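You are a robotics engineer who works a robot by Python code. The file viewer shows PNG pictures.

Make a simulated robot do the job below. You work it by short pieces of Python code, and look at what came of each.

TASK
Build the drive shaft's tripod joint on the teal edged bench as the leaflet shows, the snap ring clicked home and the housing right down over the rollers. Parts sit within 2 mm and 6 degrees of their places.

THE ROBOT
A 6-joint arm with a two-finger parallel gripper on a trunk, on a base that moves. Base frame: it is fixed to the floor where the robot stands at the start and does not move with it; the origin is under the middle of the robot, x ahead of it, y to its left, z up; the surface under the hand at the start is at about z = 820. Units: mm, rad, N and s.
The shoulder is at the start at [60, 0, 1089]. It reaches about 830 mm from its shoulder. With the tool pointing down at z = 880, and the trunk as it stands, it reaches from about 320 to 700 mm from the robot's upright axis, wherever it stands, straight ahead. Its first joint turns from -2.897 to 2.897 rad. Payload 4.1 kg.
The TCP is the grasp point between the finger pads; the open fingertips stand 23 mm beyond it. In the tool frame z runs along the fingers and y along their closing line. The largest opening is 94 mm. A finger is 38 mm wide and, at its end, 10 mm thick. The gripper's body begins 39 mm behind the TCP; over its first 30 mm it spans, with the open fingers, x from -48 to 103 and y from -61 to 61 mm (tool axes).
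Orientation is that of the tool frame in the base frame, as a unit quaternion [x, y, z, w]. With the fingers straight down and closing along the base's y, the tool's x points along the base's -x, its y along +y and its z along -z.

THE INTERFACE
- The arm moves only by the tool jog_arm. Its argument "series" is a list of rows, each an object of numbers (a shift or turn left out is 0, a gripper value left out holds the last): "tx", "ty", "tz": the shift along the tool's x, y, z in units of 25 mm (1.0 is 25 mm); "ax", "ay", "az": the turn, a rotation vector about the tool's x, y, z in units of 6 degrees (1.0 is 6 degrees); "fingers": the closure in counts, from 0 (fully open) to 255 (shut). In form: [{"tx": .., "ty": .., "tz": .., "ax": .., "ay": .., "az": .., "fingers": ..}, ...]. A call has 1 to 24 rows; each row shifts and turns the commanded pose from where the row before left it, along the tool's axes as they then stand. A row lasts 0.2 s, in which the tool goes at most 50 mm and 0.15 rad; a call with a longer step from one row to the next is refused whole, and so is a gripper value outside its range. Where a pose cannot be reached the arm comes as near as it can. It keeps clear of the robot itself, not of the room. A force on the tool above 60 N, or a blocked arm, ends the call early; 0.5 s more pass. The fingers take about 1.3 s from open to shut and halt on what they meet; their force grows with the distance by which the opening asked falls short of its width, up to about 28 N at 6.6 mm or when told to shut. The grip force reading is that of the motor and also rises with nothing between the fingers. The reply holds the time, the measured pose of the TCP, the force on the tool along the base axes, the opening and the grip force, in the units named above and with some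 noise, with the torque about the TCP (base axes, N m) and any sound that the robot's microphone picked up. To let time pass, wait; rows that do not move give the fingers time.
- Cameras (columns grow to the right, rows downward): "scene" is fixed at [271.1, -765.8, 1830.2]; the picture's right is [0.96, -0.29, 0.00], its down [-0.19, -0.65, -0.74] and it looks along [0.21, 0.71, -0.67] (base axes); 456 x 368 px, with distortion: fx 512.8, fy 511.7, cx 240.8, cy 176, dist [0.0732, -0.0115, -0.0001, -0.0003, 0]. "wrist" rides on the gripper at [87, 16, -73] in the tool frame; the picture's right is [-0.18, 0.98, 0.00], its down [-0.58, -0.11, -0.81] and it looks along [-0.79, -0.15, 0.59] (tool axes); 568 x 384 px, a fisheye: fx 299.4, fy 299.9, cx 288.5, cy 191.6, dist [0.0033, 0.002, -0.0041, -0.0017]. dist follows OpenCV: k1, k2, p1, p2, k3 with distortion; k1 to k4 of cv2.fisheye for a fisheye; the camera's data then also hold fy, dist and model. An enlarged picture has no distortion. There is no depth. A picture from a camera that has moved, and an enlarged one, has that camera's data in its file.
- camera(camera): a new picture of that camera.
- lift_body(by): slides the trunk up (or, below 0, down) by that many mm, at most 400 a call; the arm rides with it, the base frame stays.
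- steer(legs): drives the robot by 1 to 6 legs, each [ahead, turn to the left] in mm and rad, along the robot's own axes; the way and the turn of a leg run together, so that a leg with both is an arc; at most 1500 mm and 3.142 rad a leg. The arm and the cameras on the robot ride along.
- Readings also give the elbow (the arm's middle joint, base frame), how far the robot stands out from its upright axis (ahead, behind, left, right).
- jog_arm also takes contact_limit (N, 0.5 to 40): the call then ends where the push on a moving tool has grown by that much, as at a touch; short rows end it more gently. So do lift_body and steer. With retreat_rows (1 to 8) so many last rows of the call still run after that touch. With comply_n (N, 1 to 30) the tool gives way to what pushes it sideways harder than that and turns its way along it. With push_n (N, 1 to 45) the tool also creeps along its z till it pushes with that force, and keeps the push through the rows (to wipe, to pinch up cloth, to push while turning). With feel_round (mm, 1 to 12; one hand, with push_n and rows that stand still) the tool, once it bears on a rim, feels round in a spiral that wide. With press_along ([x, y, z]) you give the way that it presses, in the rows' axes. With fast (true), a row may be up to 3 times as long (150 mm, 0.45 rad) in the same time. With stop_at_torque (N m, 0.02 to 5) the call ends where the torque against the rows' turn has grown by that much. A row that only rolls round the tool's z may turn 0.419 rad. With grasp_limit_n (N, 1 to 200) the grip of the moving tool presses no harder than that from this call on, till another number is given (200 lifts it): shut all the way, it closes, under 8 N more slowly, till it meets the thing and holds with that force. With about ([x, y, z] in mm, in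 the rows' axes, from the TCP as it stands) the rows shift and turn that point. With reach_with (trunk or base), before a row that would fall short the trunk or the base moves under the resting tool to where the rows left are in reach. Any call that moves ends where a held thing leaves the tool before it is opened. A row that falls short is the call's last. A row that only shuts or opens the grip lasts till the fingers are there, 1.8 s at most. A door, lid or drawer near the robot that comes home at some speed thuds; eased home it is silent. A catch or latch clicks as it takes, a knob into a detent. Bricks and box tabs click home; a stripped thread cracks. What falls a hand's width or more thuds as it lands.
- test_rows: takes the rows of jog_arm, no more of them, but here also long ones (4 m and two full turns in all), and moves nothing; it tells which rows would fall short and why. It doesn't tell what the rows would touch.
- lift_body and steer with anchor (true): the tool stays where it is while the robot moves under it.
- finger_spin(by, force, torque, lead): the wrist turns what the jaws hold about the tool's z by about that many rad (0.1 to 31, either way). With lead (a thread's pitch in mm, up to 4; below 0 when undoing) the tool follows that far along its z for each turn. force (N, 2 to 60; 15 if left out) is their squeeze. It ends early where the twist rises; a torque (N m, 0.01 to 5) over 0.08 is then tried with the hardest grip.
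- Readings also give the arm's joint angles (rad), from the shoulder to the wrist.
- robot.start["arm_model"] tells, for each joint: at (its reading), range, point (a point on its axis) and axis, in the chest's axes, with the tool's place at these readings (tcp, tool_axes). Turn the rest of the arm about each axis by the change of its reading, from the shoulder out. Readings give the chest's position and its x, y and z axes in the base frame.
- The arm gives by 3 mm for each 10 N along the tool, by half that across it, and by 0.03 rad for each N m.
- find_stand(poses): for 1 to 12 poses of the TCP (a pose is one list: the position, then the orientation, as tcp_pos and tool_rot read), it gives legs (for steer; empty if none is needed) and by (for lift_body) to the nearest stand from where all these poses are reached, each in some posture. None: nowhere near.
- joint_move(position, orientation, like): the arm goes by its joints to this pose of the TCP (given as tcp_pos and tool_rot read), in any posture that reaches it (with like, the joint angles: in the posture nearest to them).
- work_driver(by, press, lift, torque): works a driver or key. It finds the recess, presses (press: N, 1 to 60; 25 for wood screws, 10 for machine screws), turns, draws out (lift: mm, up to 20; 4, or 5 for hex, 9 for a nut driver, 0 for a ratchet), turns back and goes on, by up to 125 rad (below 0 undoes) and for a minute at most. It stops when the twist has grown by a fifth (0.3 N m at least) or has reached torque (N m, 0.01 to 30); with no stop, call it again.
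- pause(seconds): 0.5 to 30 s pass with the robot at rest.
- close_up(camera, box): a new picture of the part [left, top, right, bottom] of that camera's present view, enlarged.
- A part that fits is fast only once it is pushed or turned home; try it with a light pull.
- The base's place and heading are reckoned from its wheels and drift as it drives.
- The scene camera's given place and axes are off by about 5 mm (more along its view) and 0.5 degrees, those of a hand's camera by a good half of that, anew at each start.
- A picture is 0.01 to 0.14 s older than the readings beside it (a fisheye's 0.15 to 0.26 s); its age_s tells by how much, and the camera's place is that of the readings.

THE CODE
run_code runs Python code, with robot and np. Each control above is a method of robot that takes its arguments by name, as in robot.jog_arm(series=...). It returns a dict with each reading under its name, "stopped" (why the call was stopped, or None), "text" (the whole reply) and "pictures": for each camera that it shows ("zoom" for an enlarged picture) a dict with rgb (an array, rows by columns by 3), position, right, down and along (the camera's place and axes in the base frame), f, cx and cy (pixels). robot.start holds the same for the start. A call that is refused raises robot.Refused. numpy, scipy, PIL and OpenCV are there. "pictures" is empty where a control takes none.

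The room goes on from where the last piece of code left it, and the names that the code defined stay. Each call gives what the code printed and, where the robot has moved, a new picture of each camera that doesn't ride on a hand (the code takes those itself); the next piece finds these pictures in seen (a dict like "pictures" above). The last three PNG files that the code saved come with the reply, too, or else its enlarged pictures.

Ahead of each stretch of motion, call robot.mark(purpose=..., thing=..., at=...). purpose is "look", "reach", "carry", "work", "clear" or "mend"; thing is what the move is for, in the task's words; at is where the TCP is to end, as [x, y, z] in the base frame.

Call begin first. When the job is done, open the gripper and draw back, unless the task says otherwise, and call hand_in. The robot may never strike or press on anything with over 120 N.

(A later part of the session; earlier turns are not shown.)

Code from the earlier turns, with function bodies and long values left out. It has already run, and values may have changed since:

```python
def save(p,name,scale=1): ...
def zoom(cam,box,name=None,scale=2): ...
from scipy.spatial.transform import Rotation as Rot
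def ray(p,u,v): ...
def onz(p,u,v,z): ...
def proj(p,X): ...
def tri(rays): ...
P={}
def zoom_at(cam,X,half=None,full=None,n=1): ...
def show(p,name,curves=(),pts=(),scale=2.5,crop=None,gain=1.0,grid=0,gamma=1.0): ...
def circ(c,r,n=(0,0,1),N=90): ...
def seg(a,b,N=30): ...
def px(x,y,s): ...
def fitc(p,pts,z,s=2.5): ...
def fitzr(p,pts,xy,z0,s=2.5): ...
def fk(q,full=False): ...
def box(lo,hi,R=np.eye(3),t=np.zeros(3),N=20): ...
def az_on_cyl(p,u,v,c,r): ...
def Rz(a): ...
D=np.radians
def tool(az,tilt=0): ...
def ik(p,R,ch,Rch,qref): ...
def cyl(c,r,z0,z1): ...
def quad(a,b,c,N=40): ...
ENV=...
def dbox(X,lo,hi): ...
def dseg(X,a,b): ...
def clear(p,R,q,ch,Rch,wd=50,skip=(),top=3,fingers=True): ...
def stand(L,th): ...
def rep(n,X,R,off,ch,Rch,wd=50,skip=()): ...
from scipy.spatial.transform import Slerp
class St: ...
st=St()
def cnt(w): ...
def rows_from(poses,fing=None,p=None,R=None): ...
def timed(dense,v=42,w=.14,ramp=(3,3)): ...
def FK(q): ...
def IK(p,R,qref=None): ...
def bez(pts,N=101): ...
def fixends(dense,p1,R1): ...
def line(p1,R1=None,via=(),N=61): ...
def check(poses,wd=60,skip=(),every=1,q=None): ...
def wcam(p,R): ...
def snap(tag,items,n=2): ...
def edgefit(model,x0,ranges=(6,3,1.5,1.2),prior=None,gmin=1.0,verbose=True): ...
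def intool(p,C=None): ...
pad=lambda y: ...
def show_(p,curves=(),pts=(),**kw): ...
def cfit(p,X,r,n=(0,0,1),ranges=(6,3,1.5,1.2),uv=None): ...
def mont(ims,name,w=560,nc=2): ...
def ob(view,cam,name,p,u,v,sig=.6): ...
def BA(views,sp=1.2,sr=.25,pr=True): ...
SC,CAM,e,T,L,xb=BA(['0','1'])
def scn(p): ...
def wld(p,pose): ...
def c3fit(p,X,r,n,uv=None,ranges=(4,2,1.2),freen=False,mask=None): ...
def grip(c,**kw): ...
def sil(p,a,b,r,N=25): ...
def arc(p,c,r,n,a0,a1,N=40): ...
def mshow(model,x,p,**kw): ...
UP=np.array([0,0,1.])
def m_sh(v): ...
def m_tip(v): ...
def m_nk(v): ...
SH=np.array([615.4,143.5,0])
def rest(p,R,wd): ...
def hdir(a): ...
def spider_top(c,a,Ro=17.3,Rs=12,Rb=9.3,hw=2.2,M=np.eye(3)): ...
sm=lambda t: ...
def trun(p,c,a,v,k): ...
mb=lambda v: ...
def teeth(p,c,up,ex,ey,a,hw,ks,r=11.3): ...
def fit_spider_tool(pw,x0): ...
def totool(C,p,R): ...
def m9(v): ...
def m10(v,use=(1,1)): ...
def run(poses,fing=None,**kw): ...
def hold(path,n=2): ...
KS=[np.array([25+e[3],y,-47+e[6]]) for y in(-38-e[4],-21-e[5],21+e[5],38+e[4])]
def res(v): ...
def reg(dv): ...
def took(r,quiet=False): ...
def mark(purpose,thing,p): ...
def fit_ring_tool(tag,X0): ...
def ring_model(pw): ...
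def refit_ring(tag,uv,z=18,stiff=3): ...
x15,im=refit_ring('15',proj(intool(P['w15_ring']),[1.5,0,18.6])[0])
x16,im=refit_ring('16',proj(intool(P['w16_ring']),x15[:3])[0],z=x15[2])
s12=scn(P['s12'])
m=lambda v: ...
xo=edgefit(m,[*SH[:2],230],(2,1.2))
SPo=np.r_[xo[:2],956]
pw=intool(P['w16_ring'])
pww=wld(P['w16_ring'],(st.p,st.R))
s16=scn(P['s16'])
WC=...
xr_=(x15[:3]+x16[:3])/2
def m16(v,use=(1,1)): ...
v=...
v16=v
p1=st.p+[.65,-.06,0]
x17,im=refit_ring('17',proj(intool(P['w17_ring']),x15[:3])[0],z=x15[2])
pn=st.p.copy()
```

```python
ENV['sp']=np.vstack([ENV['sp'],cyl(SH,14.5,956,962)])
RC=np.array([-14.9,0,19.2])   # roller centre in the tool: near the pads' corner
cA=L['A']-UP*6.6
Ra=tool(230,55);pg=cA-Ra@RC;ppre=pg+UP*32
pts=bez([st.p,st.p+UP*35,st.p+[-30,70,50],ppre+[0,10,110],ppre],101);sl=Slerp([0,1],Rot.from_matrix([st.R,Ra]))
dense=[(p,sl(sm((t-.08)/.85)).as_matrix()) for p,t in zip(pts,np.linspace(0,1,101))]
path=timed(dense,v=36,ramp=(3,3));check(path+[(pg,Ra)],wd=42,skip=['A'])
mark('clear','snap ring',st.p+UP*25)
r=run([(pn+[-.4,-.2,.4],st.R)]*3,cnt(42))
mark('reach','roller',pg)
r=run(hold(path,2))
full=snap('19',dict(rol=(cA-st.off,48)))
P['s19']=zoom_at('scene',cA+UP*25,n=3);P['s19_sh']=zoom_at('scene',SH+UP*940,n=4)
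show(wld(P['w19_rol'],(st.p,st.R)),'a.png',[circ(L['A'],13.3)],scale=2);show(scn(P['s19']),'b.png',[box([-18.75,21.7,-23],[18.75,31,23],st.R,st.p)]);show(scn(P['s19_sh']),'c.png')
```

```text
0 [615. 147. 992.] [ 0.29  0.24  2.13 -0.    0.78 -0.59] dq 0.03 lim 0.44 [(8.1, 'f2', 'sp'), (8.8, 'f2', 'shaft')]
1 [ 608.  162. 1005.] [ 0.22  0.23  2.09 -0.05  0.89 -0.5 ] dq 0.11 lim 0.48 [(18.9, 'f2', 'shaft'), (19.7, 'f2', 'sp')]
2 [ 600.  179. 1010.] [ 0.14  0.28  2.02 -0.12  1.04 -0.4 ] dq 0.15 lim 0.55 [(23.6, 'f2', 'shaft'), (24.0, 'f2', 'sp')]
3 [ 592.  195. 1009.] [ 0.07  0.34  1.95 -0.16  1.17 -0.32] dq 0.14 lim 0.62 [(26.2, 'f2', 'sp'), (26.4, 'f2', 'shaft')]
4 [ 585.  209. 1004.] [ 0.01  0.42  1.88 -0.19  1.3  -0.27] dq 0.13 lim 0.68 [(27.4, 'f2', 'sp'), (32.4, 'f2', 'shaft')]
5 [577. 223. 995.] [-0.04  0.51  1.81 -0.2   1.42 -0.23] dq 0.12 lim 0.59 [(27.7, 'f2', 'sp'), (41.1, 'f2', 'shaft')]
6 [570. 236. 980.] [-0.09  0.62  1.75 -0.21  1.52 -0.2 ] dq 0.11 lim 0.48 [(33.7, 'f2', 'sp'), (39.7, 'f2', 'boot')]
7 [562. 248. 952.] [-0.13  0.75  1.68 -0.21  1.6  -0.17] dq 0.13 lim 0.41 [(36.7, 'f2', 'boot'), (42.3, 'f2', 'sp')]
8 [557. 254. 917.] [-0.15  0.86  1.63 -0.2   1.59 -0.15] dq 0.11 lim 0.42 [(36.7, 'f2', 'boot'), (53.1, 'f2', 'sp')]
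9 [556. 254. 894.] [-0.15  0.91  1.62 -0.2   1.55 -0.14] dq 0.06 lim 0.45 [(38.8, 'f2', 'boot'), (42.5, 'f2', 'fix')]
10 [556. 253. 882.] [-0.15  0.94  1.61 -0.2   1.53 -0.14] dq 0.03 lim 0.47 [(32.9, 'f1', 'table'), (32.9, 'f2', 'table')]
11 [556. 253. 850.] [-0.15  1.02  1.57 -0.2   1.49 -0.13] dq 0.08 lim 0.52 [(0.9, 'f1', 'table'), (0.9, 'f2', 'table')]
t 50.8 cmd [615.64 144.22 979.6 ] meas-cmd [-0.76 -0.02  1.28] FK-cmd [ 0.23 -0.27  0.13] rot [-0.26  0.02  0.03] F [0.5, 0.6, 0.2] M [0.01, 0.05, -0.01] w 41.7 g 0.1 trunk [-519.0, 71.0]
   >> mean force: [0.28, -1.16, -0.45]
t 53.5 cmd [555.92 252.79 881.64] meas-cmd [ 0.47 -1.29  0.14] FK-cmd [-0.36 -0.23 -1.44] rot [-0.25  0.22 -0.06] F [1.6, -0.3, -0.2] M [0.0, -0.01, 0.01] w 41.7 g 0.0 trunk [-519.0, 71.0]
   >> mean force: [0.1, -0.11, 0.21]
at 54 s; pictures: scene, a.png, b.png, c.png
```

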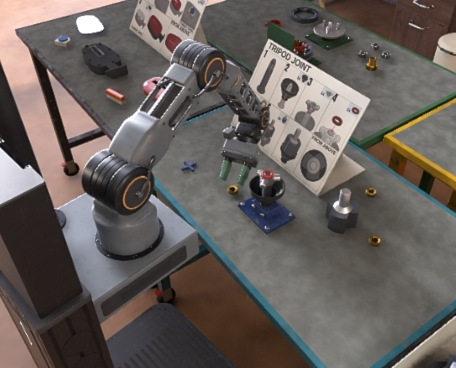

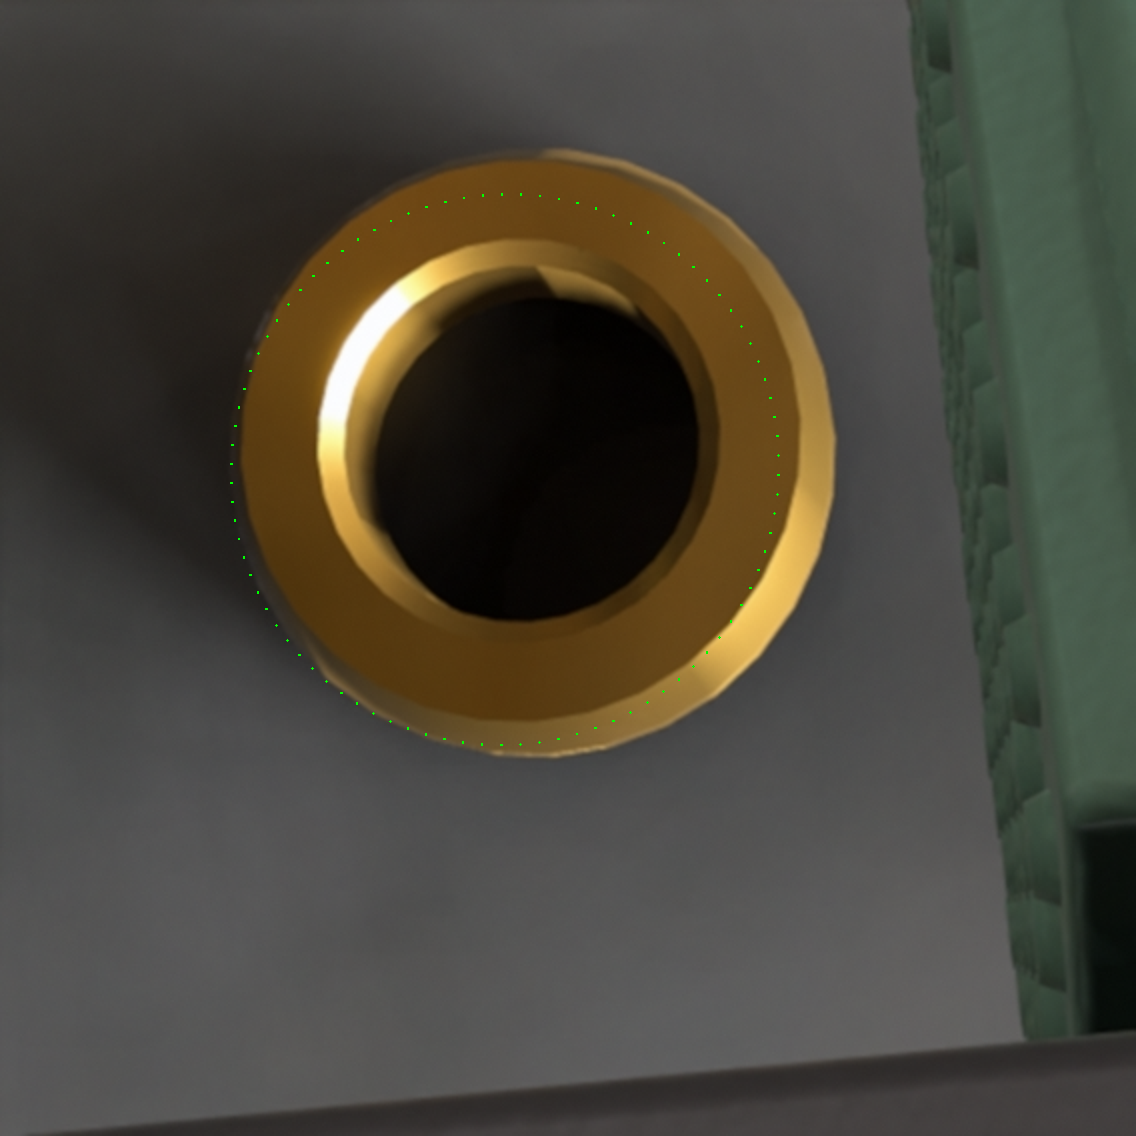

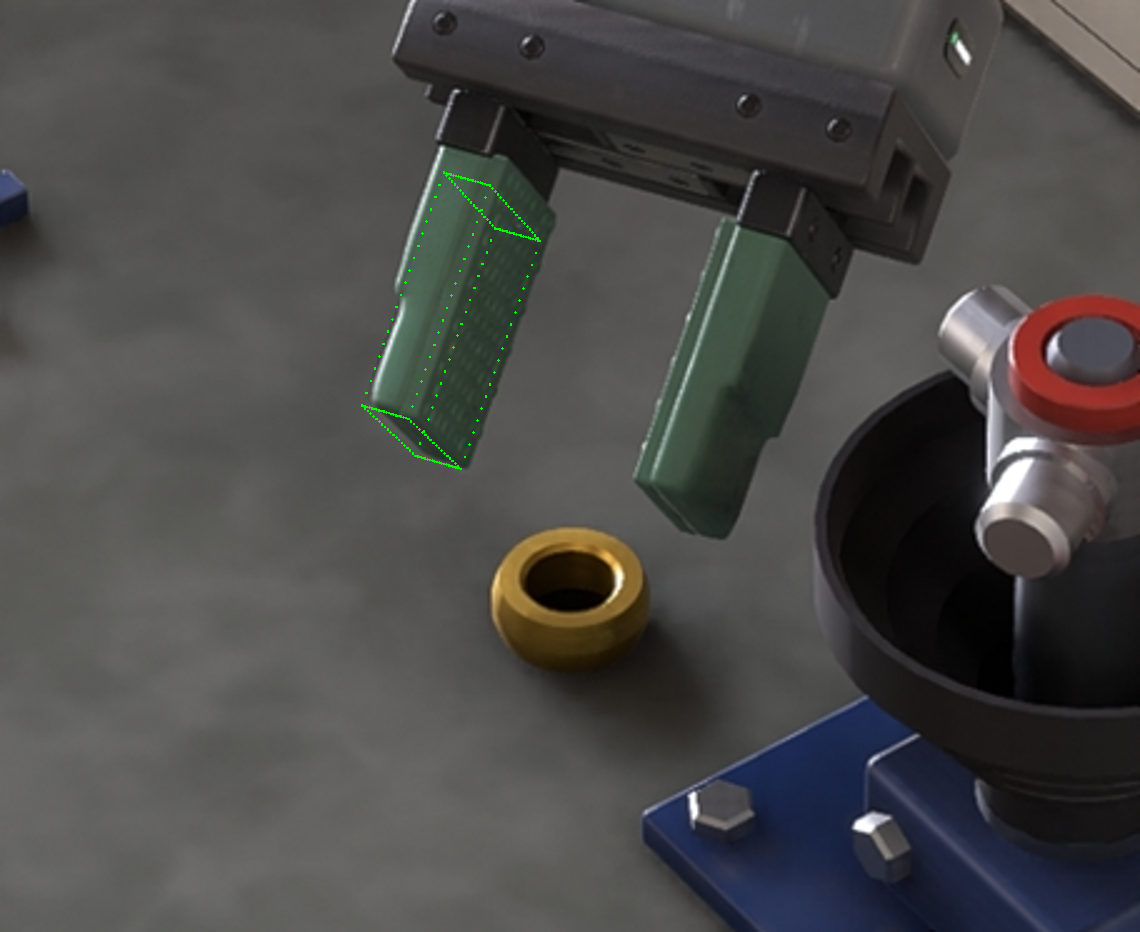

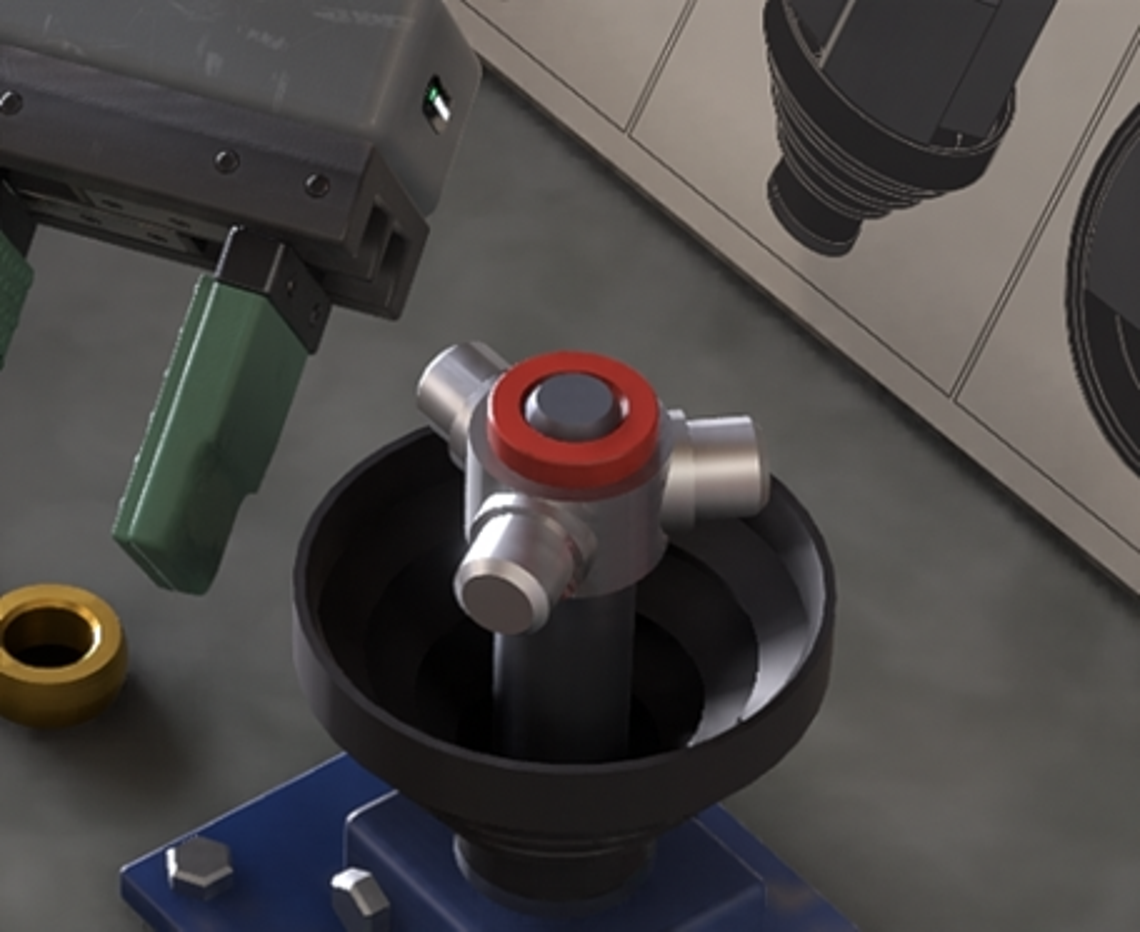

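```python
def sph(p,c,r,N=60):
    v=np.array(p['position'])-c;d=np.linalg.norm(v);return circ(c+v/d*r*r/d,r*np.sqrt(1-(r/d)**2),v,N)
def roller_curves(p,c,n,dm,full=True):
    rt,rc,rb,rs,h=dm;n=np.array(n,float)/np.linalg.norm(n);top=c+n*h/2
    S=sph(p,c,rs,80);o=[(p,circ(top,rt,n,70),None),(p,circ(top,rc,n,60),None),(p,S,np.abs((S-c)@n)<h/2-.5)]
    v=np.array(p['position'])-c;ang=np.degrees(np.arccos(v@n/np.linalg.norm(v)))
    if full and ang>30: o.append((p,arc(p,c-n*h/2,rt,n,-40,40,20),None) if ang>62 else (p,arc(p,c-n*(h/2-1.1),rb,n,150,210,15),None))
    return o
s19=scn(P['s19']);pw0=wld(P['w0_A'],T['0']);pw=wld(P['w19_rol'],(st.p,st.R))
uvk=[px(*q,2.5) for q in[(838,129),(748,104),(531,46),(444,22)]]
def m(v):
    c=v[:3];dm=v[3:8];q=dict(pw);q['position']=pw['position']+v[8:11]
    return roller_curves(s19,c,UP,dm)+roller_curves(pw0,c,UP,dm)+[(pw,C-v[8:11],k) for _,C,k in roller_curves(q,c,UP,dm)+[(q,circ(c+UP*(dm[4]/2-1.1),dm[2]),None),(q,arc(q,c-UP*(dm[4]/2-1.1),dm[2],UP,130,230),None)]]
c0_=onz(pw,*px(519,440,2),833);d0=L['A']-c0_
pri=lambda v:np.concatenate([(proj(s19,st.p+v[8:11]+st.R@K)[0]-q)*.7 for K,q in zip(KS,uvk)]*4)
xa=edgefit(m,[*cA,13.55,9.75,8.7,15,13,*d0],(2,1.2,1.2),prior=pri);print(xa,pri(xa)[:8]/.7)
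mont([mshow(m,xa,pw,crop=[100,50,440,390]),mshow(m,xa,s19,crop=[180,190,280,290]),mshow(m,xa,pw0,scale=1)],'a.png',500,3)
```

```text
fit n 731 med|r| 0.17 inl 0.86
[551.44 247.28 826.34  13.56   9.76   8.64  15.11  12.2    1.64   0.49  -0.15] [-0.25  0.03 -0.21  0.27  0.32  0.06  0.05  0.15]
at 54 s; pictures: a.png
```

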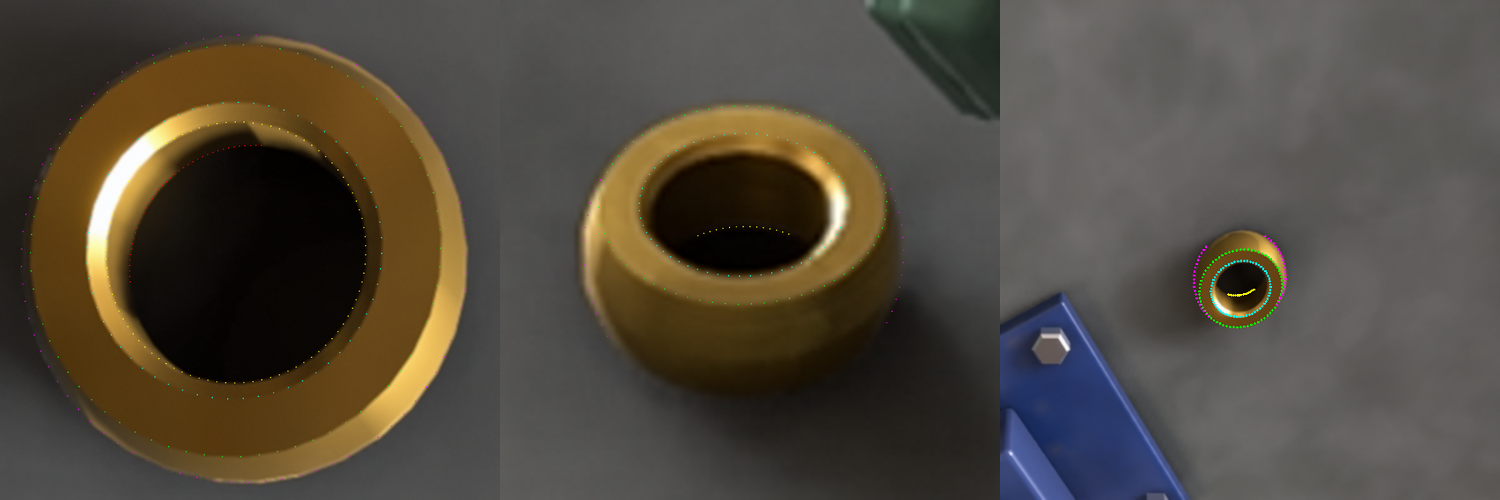

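```python
DM=[13.56,9.76,8.64,15.05,12.7]
reg(xa[8:11]);cA=xa[:3].copy();pg=cA-Ra@RC
r=run(hold(timed(line(pg,Ra,via=[pg+UP*15]),v=12,ramp=(2,4)),2),cnt(38))
def fit_roller_tool(tag,c0,n0,stiff=.3,uv=None,ranges=(4,2,1.2),extra=True):
    pw=intool(P[f'w{tag}_rol']);n0=np.array(n0,float);a=np.cross(n0,[0,1,0]);c0=np.array(c0,float)
    if uv is not None:
        o,d=ray(pw,*uv);top=c0+n0*DM[4]/2;c0=o+d*np.linalg.norm(top-o)-n0*DM[4]/2
    N=lambda v:(lambda n:n/np.linalg.norm(n))(n0+D(v[3])*a+D(v[4])*np.array([0,1,0]))
    def m(v):
        n=N(v);o=roller_curves(pw,v[:3],n,DM)+[(pw,circ(v[:3]+n*(DM[4]/2-1.1),DM[2],n,60),None)]
        if extra: o.append((pw,arc(pw,v[:3]-n*(DM[4]/2-1.1),DM[2],n,115,245),None))
        S=o[2][1];o[2]=(pw,S,o[2][2]&(np.abs(S[:,1])<13.3))
        return o
    x=edgefit(m,np.r_[c0,0,0],ranges,prior=lambda v:v[3:]*stiff);return x[:3],N(x),x[3:],mshow(m,x,pw,scale=2,gamma=.8)
snap('20',dict(rol=(st.p-st.off+st.R@RC,52)))
c,n,a,im=fit_roller_tool('20',RC,Ra[2],stiff=10,ranges=(6,3,1.2));print(c,a,'height err',(c-RC)@Ra[2]);im.save('a.png')
```

```text
t 55.0 cmd [556.05 252.78 849.56] meas-cmd [-1.12 -0.59  0.27] FK-cmd [-0.68 -0.5  -1.04] rot [-0.25  0.22 -0.06] F [0.5, 0.3, 0.7] M [0.02, 0.0, -0.01] w 37.6 g 0.0 trunk [-519.0, 71.0]
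   >> mean force: [0.31, -0.03, -0.43]
   fit n 288 med|r| 0.19 inl 0.81
[-15.2   -0.43  19.79] [-0.24  0.61] height err -0.5831088474886806
at 55 s; pictures: scene, a.png
```

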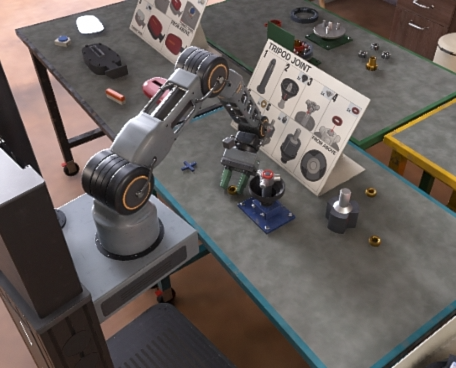

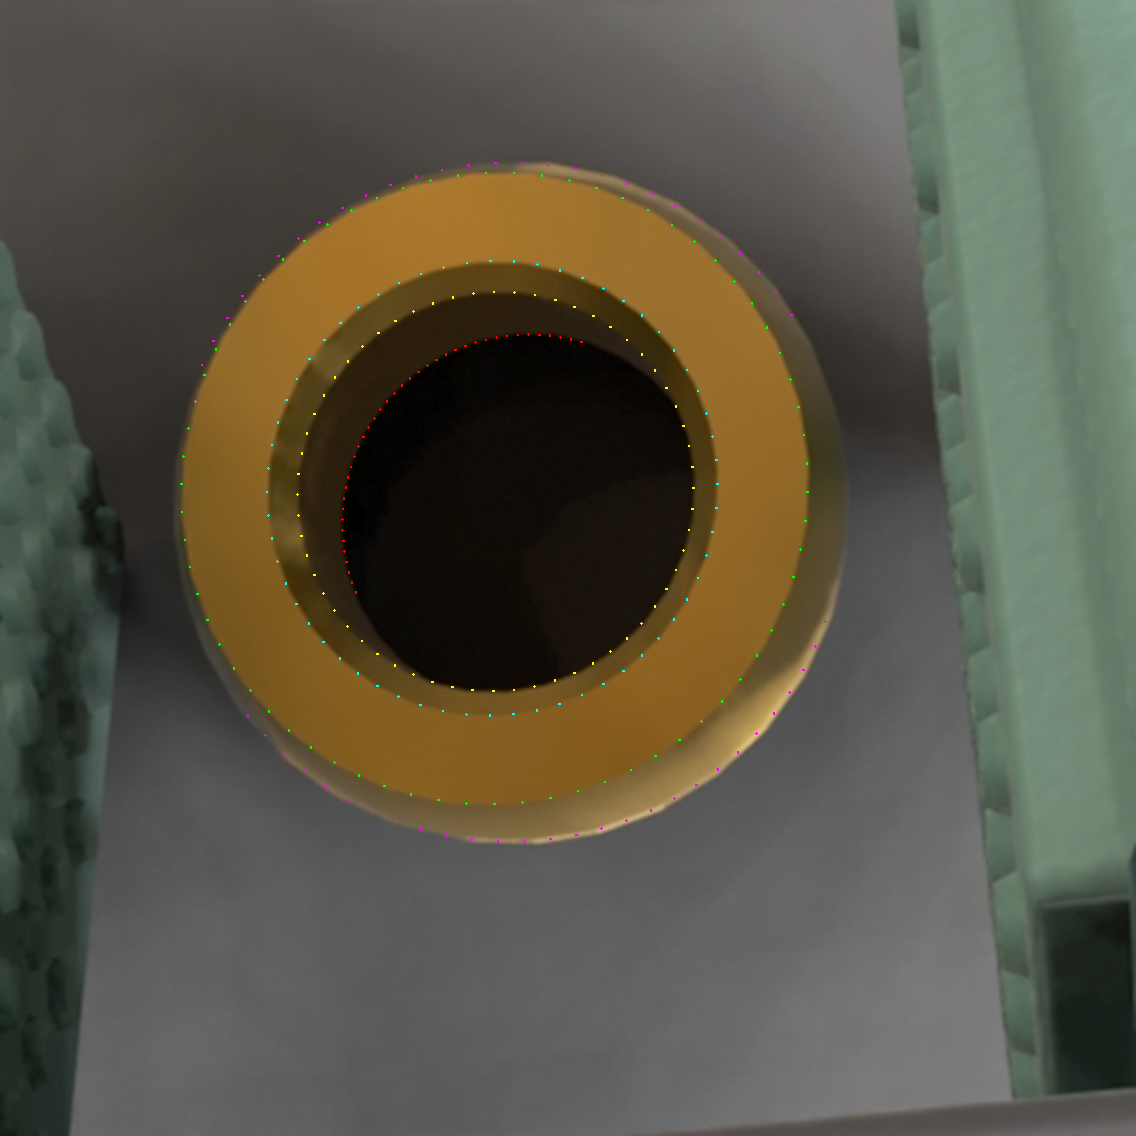

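```python
r=run([(st.p+st.R@[0,-.4,0]-UP*.5,st.R)]*4,255)
snap('21',dict(rol=(st.p-st.off+st.R@RC,52)))
c,n,a,im=fit_roller_tool('21',RC,Ra[2],stiff=1);print(c,a);im.save('a.png')
ENV.pop('A')
s=scn(P['s19_sh'])
m=lambda v:[(s,arc(s,np.r_[v[:2],956],17.45,UP,-95,95,80),None),(s,circ(np.r_[v[:2],v[3]]+hdir(v[2])*33.5,6.5,hdir(v[2]),40),None)]+[(s,C,None) for k in(120,240) for C in sil(s,np.r_[v[:2],v[3]]+hdir(v[2]+k)*23,np.r_[v[:2],v[3]]+hdir(v[2]+k)*31,8.5,12)]
xo=edgefit(m,[*SH[:2],230,945],(2,1.2));print('spider on shaft',xo)
TC=np.r_[xo[:2],xo[3]];TA=xo[2]
def place_pose(az,alpha,c,rad):
    R=tool(az,alpha-90);return TC+hdir(az)*rad-R@c,R
pp,Rp=place_pose(TA,55,c,47)
pts=bez([st.p,st.p+[-5,0,90],st.p+[-35,-70,140],pp+hdir(TA)*25+[-25,15,15],pp],101);sl=Slerp([0,1],Rot.from_matrix([st.R,Rp]))
dense=[(p,sl(sm((t-.03)/.97)).as_matrix()) for p,t in zip(pts,np.linspace(0,1,101))]
path=timed(dense,v=36,w=.13,ramp=(3,3));check(path+[place_pose(TA,55,c,26.5)],wd=29)
```

```text
t 56.4 cmd [556.36 252.52 849.06] meas-cmd [-1.53 -0.23  0.67] FK-cmd [-0.38  0.19 -0.42] rot [-0.25  0.22 -0.06] F [-0.7, 1.1, 0.2] M [-0.01, 0.0, -0.03] w 28.4 g 28.1 trunk [-519.0, 71.0]
   >> mean force: [-0.32, 0.35, -0.04]
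   fit n 288 med|r| 0.19 inl 0.78
[-15.08  -0.07  19.66] [-0.28  0.56]
   fit n 168 med|r| 0.21 inl 0.86
spider on shaft [615.08 143.3  229.94 944.92]
0 [556. 252. 860.] [-0.15  0.99  1.6  -0.2   1.5  -0.13] dq 0.03 lim 0.51 [(11.5, 'f1', 'table'), (11.5, 'f2', 'table')]
1 [553. 249. 882.] [-0.14  0.91  1.65 -0.2   1.5  -0.14] dq 0.08 lim 0.51 [(33.3, 'f1', 'table'), (33.3, 'f2', 'table')]
2 [548. 237. 911.] [-0.12  0.76  1.79 -0.2   1.41 -0.15] dq 0.15 lim 0.60 [(37.1, 'body', 'sp'), (37.5, 'f2', 'boot')]
3 [544. 225. 928.] [-0.09  0.63  1.9  -0.2   1.3  -0.18] dq 0.13 lim 0.66 [(31.4, 'body', 'sp'), (32.6, 'f2', 'boot')]
4 [541. 212. 940.] [-0.06  0.52  2.01 -0.2   1.18 -0.21] dq 0.12 lim 0.56 [(27.0, 'f2', 'boot'), (28.4, 'body', 'sp')]
5 [539. 200. 948.] [-0.02  0.42  2.11 -0.19  1.06 -0.25] dq 0.12 lim 0.46 [(20.9, 'f2', 'boot'), (27.5, 'body', 'sp')]
6 [537. 188. 955.] [ 0.03  0.32  2.2  -0.17  0.95 -0.3 ] dq 0.12 lim 0.37 [(16.4, 'f2', 'boot'), (29.0, 'f2', 'sp')]
7 [536. 175. 960.] [ 0.08  0.23  2.28 -0.14  0.83 -0.38] dq 0.12 lim 0.28 [(16.2, 'f2', 'boot'), (28.3, 'f2', 'sp')]
8 [535. 163. 963.] [ 0.15  0.16  2.36 -0.08  0.71 -0.48] dq 0.12 lim 0.20 [(19.1, 'f2', 'boot'), (31.4, 'f2', 'sp')]
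9 [536. 150. 965.] [ 0.23  0.09  2.43  0.02  0.6  -0.65] dq 0.16 lim 0.13 [(23.2, 'f2', 'boot'), (29.2, 'f2', 'sp')]
10 [537. 137. 966.] [ 0.33  0.05  2.49  0.2   0.5  -0.89] dq 0.24 lim 0.07 [(20.6, 'f2', 'sp'), (25.9, 'f2', 'boot')]
11 [539. 125. 966.] [ 0.43  0.02  2.54  0.47  0.44 -1.24] dq 0.35 lim 0.02 [(12.8, 'f2', 'sp'), (27.4, 'f2', 'boot')]
12 [542. 112. 965.] [ 0.54  0.03  2.58  0.82  0.43 -1.68] dq 0.44 lim -0.01 [(11.5, 'f2', 'sp'), (28.3, 'f2', 'boot')]
13 [549.  99. 961.] [ 0.66  0.07  2.59  1.15  0.48 -2.09] dq 0.41 lim -0.03 [(15.3, 'f2', 'sp'), (28.0, 'f2', 'boot')]
14 [559.  91. 957.] [ 0.73  0.13  2.58  1.31  0.54 -2.32] dq 0.22 lim -0.01 [(14.4, 'f2', 'sp'), (20.9, 'f1', 'sp')]
15 [570.  89. 952.] [ 0.73  0.17  2.55  1.36  0.56 -2.37] dq 0.06 lim 0.02 [(10.5, 'f2', 'sp'), (10.7, 'f1', 'sp')]
16 [583. 105. 952.] [ 0.66  0.19  2.52  1.4   0.53 -2.34] dq 0.07 lim 0.05 [(5.8, 'f2', 'sp'), (6.2, 'f1', 'sp')]
at 56 s; pictures: scene, a.png
```

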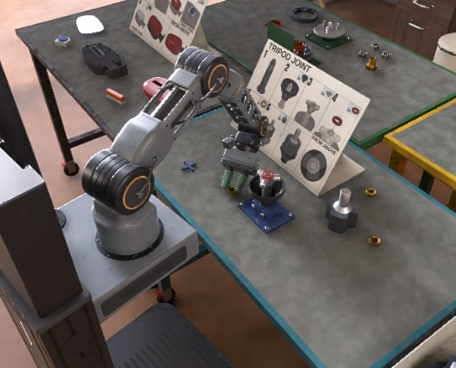

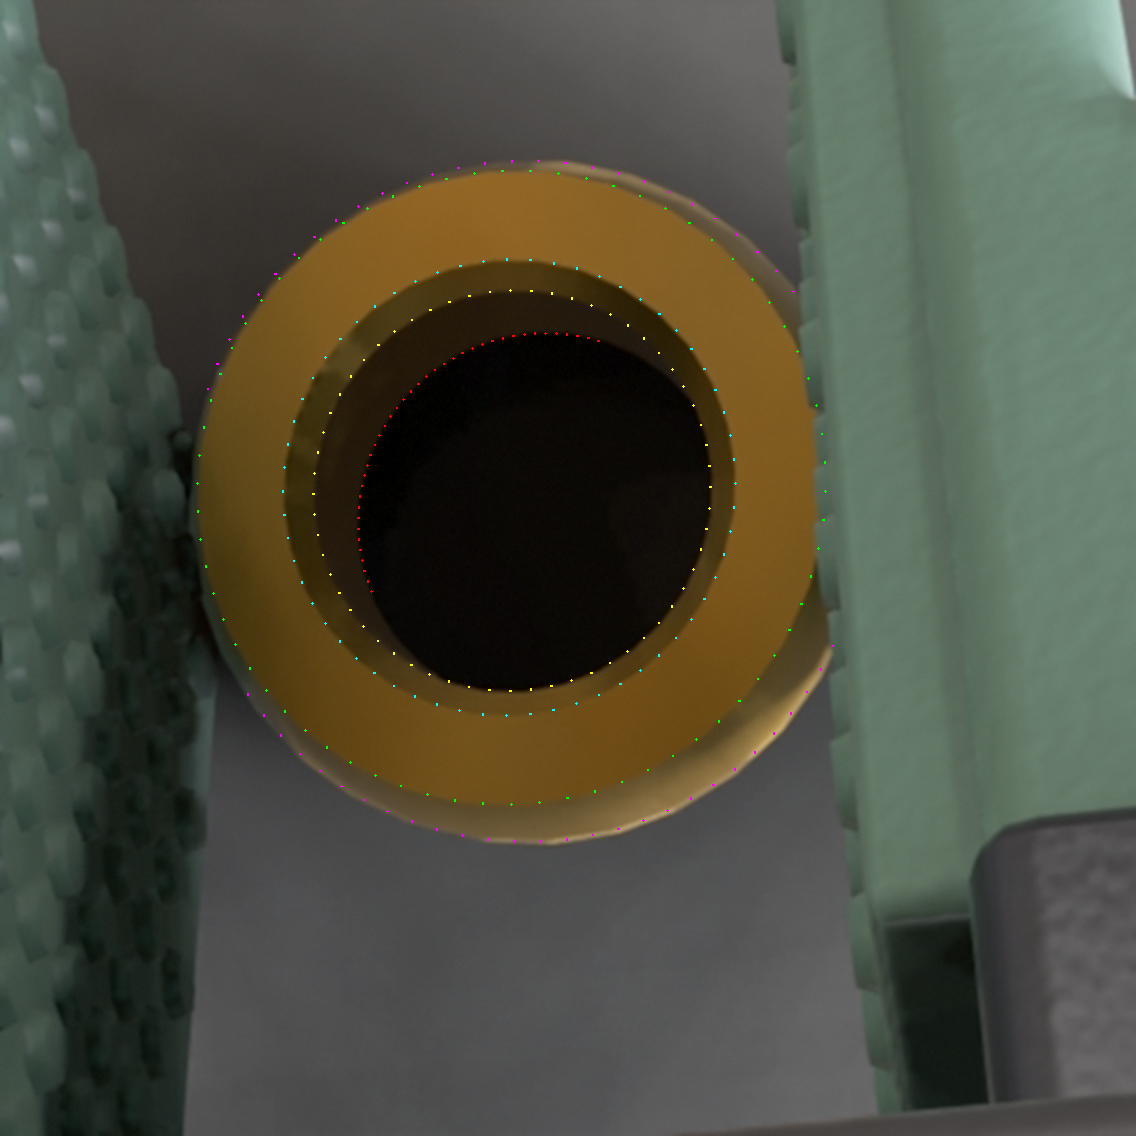

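```python
def rclear(poses,c): return [round(min(np.linalg.norm(X-(p+R@c),axis=1).min() for X in ENV.values())-15) for p,R in poses]
pp,Rp=place_pose(TA,55,c,46.5)
pts=bez([st.p,st.p+[0,0,110],st.p+[0,-70,190],pp+[-3,12,65],pp],101);sl=Slerp([0,1],Rot.from_matrix([st.R,Rp]))
dense=[(p,sl(np.clip((t-.04)/.93,0,1)).as_matrix()) for p,t in zip(pts,np.linspace(0,1,101))]
path=timed(dense,v=32,w=.125,ramp=(3,4));check(path,wd=29);print(rclear(path,c))
print(robot.test_rows(series=rows_from(path+[place_pose(TA,55,c,26.5)]))['text'])
```

```text
0 [556. 252. 860.] [-0.15  0.99  1.59 -0.2   1.5  -0.13] dq 0.03 lim 0.51 [(10.9, 'f1', 'table'), (10.9, 'f2', 'table')]
1 [556. 250. 880.] [-0.14  0.91  1.66 -0.2   1.47 -0.14] dq 0.09 lim 0.54 [(31.0, 'f1', 'table'), (31.0, 'f2', 'table')]
2 [556. 244. 909.] [-0.12  0.76  1.77 -0.2   1.38 -0.16] dq 0.15 lim 0.63 [(36.4, 'f2', 'boot'), (40.4, 'body', 'sp')]
3 [557. 235. 934.] [-0.09  0.62  1.87 -0.19  1.29 -0.19] dq 0.14 lim 0.70 [(30.3, 'f2', 'boot'), (39.6, 'body', 'sp')]
4 [557. 223. 956.] [-0.06  0.49  1.96 -0.18  1.2  -0.23] dq 0.13 lim 0.60 [(26.9, 'f2', 'boot'), (34.7, 'f2', 'sp')]
5 [558. 208. 974.] [-0.01  0.37  2.05 -0.17  1.11 -0.28] dq 0.12 lim 0.52 [(25.4, 'f2', 'sp'), (30.0, 'f2', 'boot')]
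6 [559. 192. 988.] [ 0.05  0.26  2.13 -0.14  1.01 -0.35] dq 0.11 lim 0.43 [(18.1, 'f2', 'sp'), (34.9, 'f2', 'shaft')]
7 [560. 176. 998.] [ 0.12  0.17  2.21 -0.1   0.91 -0.45] dq 0.10 lim 0.36 [(22.0, 'f2', 'sp'), (24.9, 'f2', 'shaft')]
8 [ 561.  158. 1003.] [ 0.21  0.09  2.28 -0.03  0.8  -0.58] dq 0.13 lim 0.29 [(19.5, 'f2', 'sp'), (19.7, 'f2', 'shaft')]
9 [ 563.  142. 1003.] [ 0.3   0.04  2.35  0.09  0.69 -0.76] dq 0.18 lim 0.22 [(19.9, 'f2', 'shaft'), (20.4, 'f2', 'sp')]
10 [ 565.  126. 1000.] [ 0.41  0.01  2.41  0.27  0.6  -1.01] dq 0.25 lim 0.16 [(20.7, 'f2', 'sp'), (20.8, 'f2', 'shaft')]
11 [566. 112. 992.] [ 0.51  0.01  2.46  0.54  0.52 -1.36] dq 0.34 lim 0.10 [(20.2, 'f2', 'sp'), (22.1, 'f2', 'shaft')]
12 [568. 101. 980.] [ 0.61  0.05  2.51  0.89  0.5  -1.78] dq 0.43 lim 0.06 [(14.6, 'f2', 'sp'), (23.8, 'f1', 'sp')]
13 [569.  95. 969.] [ 0.68  0.1   2.53  1.16  0.52 -2.11] dq 0.33 lim 0.03 [(10.5, 'f2', 'sp'), (15.8, 'f1', 'sp')]
14 [569.  91. 960.] [ 0.72  0.14  2.55  1.32  0.56 -2.32] dq 0.20 lim 0.02 [(9.4, 'f2', 'sp'), (11.7, 'f1', 'sp')]
15 [570.  90. 952.] [ 0.73  0.17  2.55  1.36  0.56 -2.37] dq 0.06 lim 0.02 [(10.1, 'f2', 'sp'), (10.3, 'f1', 'sp')]
[41, 45, 57, 47, 39, 36, 30, 26, 27, 22, 17, 14, 4, -2, -3, 1]
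every row is in reach
at 56 s; pictures: scene
```

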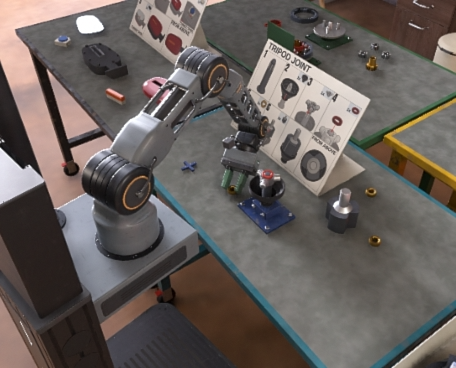

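```python
def rclear(poses,c,n):
    o=[]
    for p,R in poses:
        X=(np.vstack(list(ENV.values()))-p)@R-c;a=X@n;rr=np.sqrt(np.maximum((X*X).sum(1)-a*a,0))
        o.append(round(float(np.hypot(np.maximum(np.abs(a)-6.4,0),np.maximum(rr-15,0)).min()),1))
    return o
pp,Rp=place_pose(TA,55,c,47.5)
pts=bez([st.p,st.p+[0,0,110],st.p+[-5,-80,180],pp+[-8,10,75],pp+[0,0,35],pp],101);sl=Slerp([0,1],Rot.from_matrix([st.R,Rp]))
ez=lambda t:np.sin(np.clip(t,0,1)*np.pi/2)*.45+.55*sm(t)
dense=[(p,sl(ez((t-.04)/.88)).as_matrix()) for p,t in zip(pts,np.linspace(0,1,101))]
path=timed(dense,v=30,w=.115,ramp=(3,4));check(path,wd=29,every=2);rc_=rclear(path,c,n);print(rc_)
tx=robot.test_rows(series=rows_from(path))['text'];print(tx);assert 'every row' in tx and min(rc_)>6
mark('carry','roller',place_pose(TA,55,c,26.5)[0])
r=run(hold(path,2))
def roller_look(tag,c,n):
    snap(tag,dict(rol=(st.p-st.off+st.R@c,58)))
    c,n,a,im=fit_roller_tool(tag,c,n,stiff=1);print('roller in tool',c,a,'axis in world',st.R@n)
    P['s'+tag]=zoom_at('scene',TC+st.R@n*20,n=3)
    return c,n,im
c22,n22,im=roller_look('22',c,n)
show(wld(P['w22_rol'],(st.p,st.R)),'a.png',[circ(TC+hdir(TA)*33.5,6.5,hdir(TA)),circ(TC+UP*11,17.45),circ(TC-UP*11,17.45)],scale=2,gamma=.8)
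show(scn(P['s22']),'b.png',[circ(st.p+st.R@(c22+n22*6.35),13.56,hdir(TA))],gamma=.8)
```

```text
0 [556. 252. 859.] [-0.15  1.    1.59 -0.2   1.5  -0.13] dq 0.03 lim 0.51 [(10.2, 'f1', 'table'), (10.2, 'f2', 'table')]
2 [556. 243. 907.] [-0.12  0.8   1.73 -0.2   1.44 -0.15] dq 0.13 lim 0.57 [(35.8, 'f2', 'boot'), (40.8, 'body', 'sp')]
4 [556. 220. 952.] [-0.06  0.54  1.93 -0.2   1.27 -0.21] dq 0.12 lim 0.64 [(23.7, 'f2', 'boot'), (34.1, 'f2', 'sp')]
6 [556. 194. 979.] [ 0.02  0.33  2.09 -0.18  1.09 -0.31] dq 0.10 lim 0.48 [(18.0, 'f2', 'sp'), (31.6, 'f2', 'boot')]
8 [557. 169. 996.] [ 0.14  0.16  2.23 -0.11  0.9  -0.46] dq 0.10 lim 0.34 [(20.6, 'f2', 'sp'), (22.2, 'f2', 'shaft')]
10 [ 559.  144. 1004.] [ 0.29  0.03  2.35  0.06  0.71 -0.73] dq 0.15 lim 0.22 [(21.7, 'f2', 'shaft'), (21.7, 'f2', 'sp')]
12 [ 562.  120. 1003.] [ 0.46 -0.03  2.45  0.42  0.57 -1.2 ] dq 0.27 lim 0.12 [(28.0, 'f2', 'sp'), (28.3, 'f2', 'shaft')]
14 [566.  99. 990.] [ 0.65  0.01  2.53  0.98  0.54 -1.89] dq 0.37 lim 0.04 [(25.3, 'f2', 'sp'), (30.9, 'f2', 'shaft')]
15 [568.  91. 974.] [ 0.72  0.09  2.55  1.22  0.57 -2.2 ] dq 0.30 lim 0.02 [(17.7, 'f2', 'sp'), (20.6, 'f1', 'sp')]
16 [569.  89. 960.] [ 0.73  0.15  2.55  1.32  0.57 -2.32] dq 0.12 lim 0.02 [(11.6, 'f2', 'sp'), (12.2, 'f1', 'sp')]
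17 [569.  89. 952.] [ 0.73  0.17  2.55  1.36  0.56 -2.37] dq 0.05 lim 0.02 [(10.9, 'f2', 'sp'), (11.1, 'f1', 'sp')]
[41.3, 42.5, 55.0, 44.3, 35.9, 30.8, 30.1, 25.2, 26.8, 27.1, 24.8, 24.1, 24.0, 21.2, 13.7, 7.0, 7.8, 7.9]
every row is in reach
t 60.6 cmd [569.25  88.9  952.38] meas-cmd [ 0.57 -0.21  0.15] FK-cmd [0.74 0.2  0.12] rot [-0.33  0.02  0.23] F [-0.3, -0.4, -0.6] M [0.0, 0.02, -0.02] w 28.4 g 27.8 trunk [-519.0, 71.0]
   >> mean force: [0.49, 0.0, -0.13]
   fit n 288 med|r| 0.20 inl 0.80
roller in tool [-15.1   -0.09  19.74] [0.09 0.02] axis in world [-0.65 -0.76  0.  ]
at 61 s; pictures: scene, a.png, b.png
```

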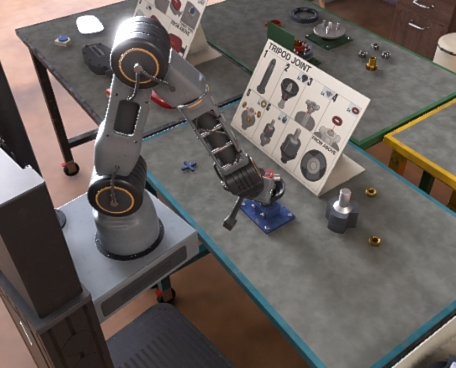

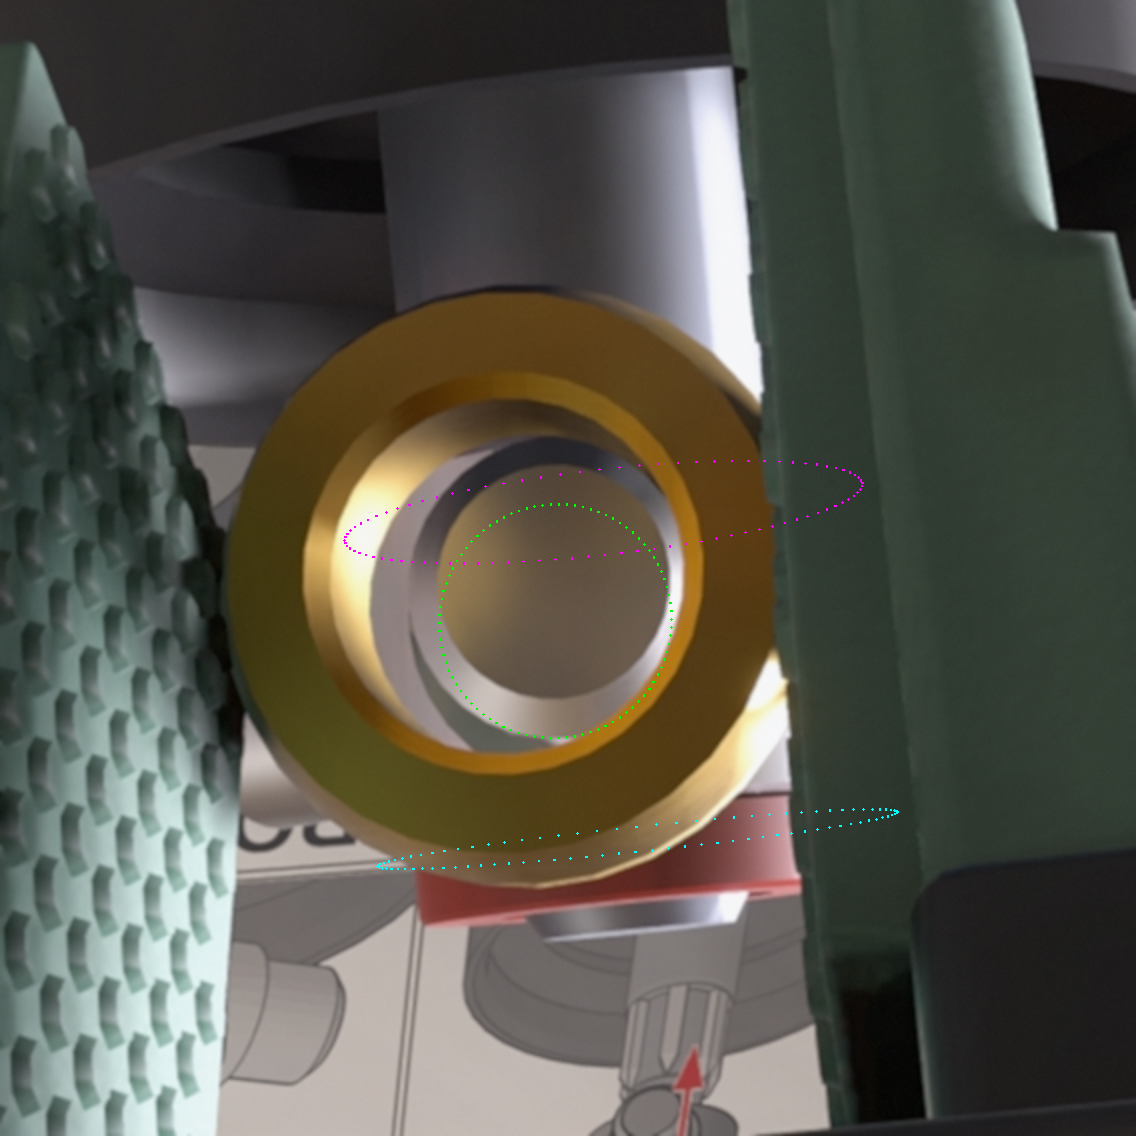

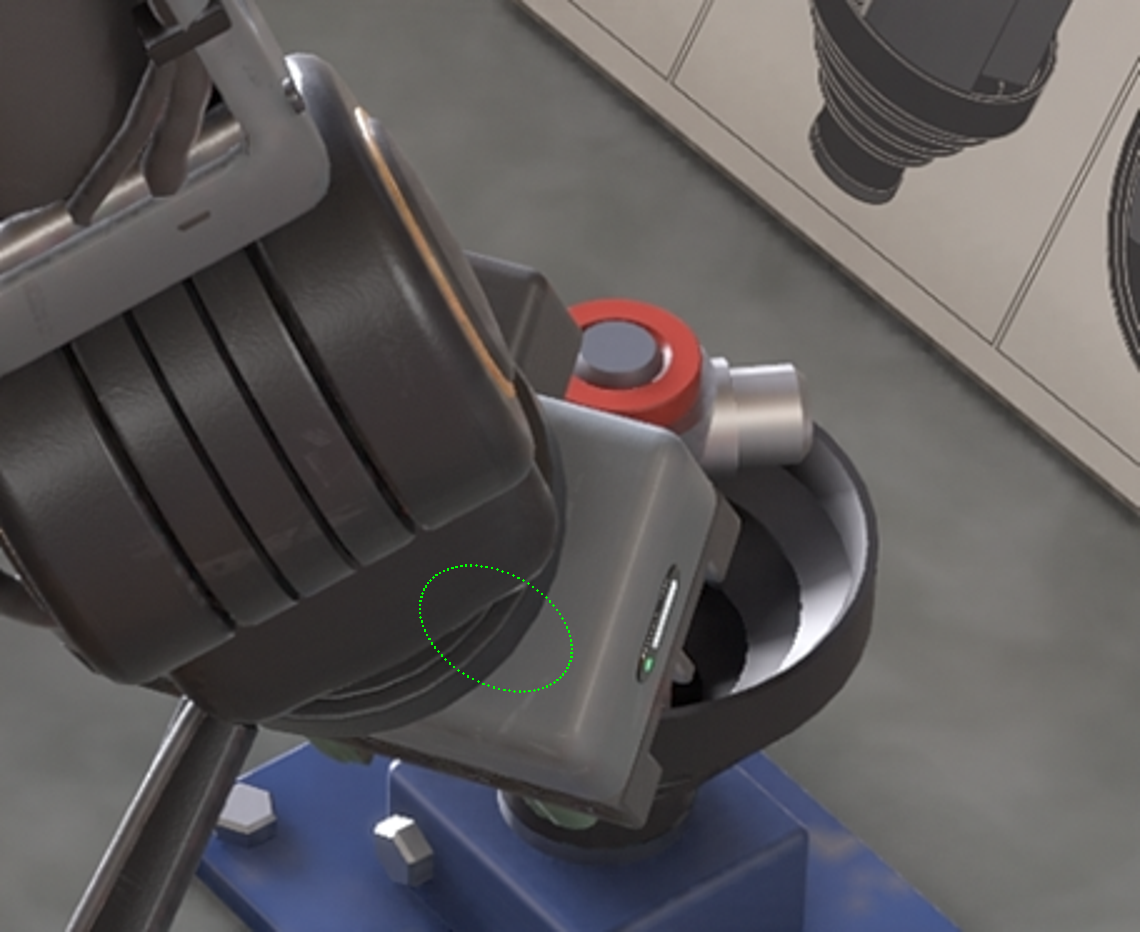

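```python
def fit_pin(tag,az,uv,rf=6.53):
    pw=wld(P[f'w{tag}_rol'],(st.p,st.R));d=hdir(az);E=TC+d*33.5
    o,u=ray(pw,*uv);X0=o+u*((E-o)@d)/(u@d)
    m=lambda v:[(pw,circ(v,rf,d,70),None)]
    x=edgefit(m,X0,(3,1.5,1.2),prior=lambda v:np.array([(v-E)@d*.7]));return E-x,mshow(m,x,pw,scale=2,gamma=.8)
dv,im=fit_pin('22',TA,px(554,581,2));print('true-cmd',dv,'radial',dv@hdir(TA));assert np.abs(dv).max()<4
reg(dv)
def insert(az,R,c,rads=(45.5,42.5,40.5,39,37.5,35.5,33,30.5,28.5,27,25.8,24.8),lim=7):
    return run([(TC+hdir(az)*q-R@c,R) for q in rads],contact_limit=lim)
r=insert(TA,st.R,c22)
print('radial by reading',(st.mp+st.R@c22-TC)@hdir(TA))
c23,n23,im=roller_look('23',c22,n22)
show(wld(P['w23_rol'],(st.p,st.R)),'a.png',[circ(TC+hdir(TA)*33.5,6.5,hdir(TA))],scale=2,gamma=.8)
```

```text
fit n 71 med|r| 0.06 inl 0.99
true-cmd [-0.5  -0.61  2.34] radial 0.7885299491305959
t 63.2 cmd [583.81 106.25 952.43] meas-cmd [-1.58 -0.46  1.64] FK-cmd [-0.82 -0.41  0.41] rot [-0.26 -0.07  0.11] F [-0.3, -4.1, 3.2] M [0.05, -0.05, -0.06] w 28.4 g 28.3 trunk [-519.0, 71.0]
radial by reading 26.17296255072601
   fit n 267 med|r| 0.18 inl 0.78
roller in tool [-15.15  -0.01  19.7 ] [ 0.98 -1.11] axis in world [-0.64 -0.77 -0.01]
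at 63 s; pictures: scene, a.png
```

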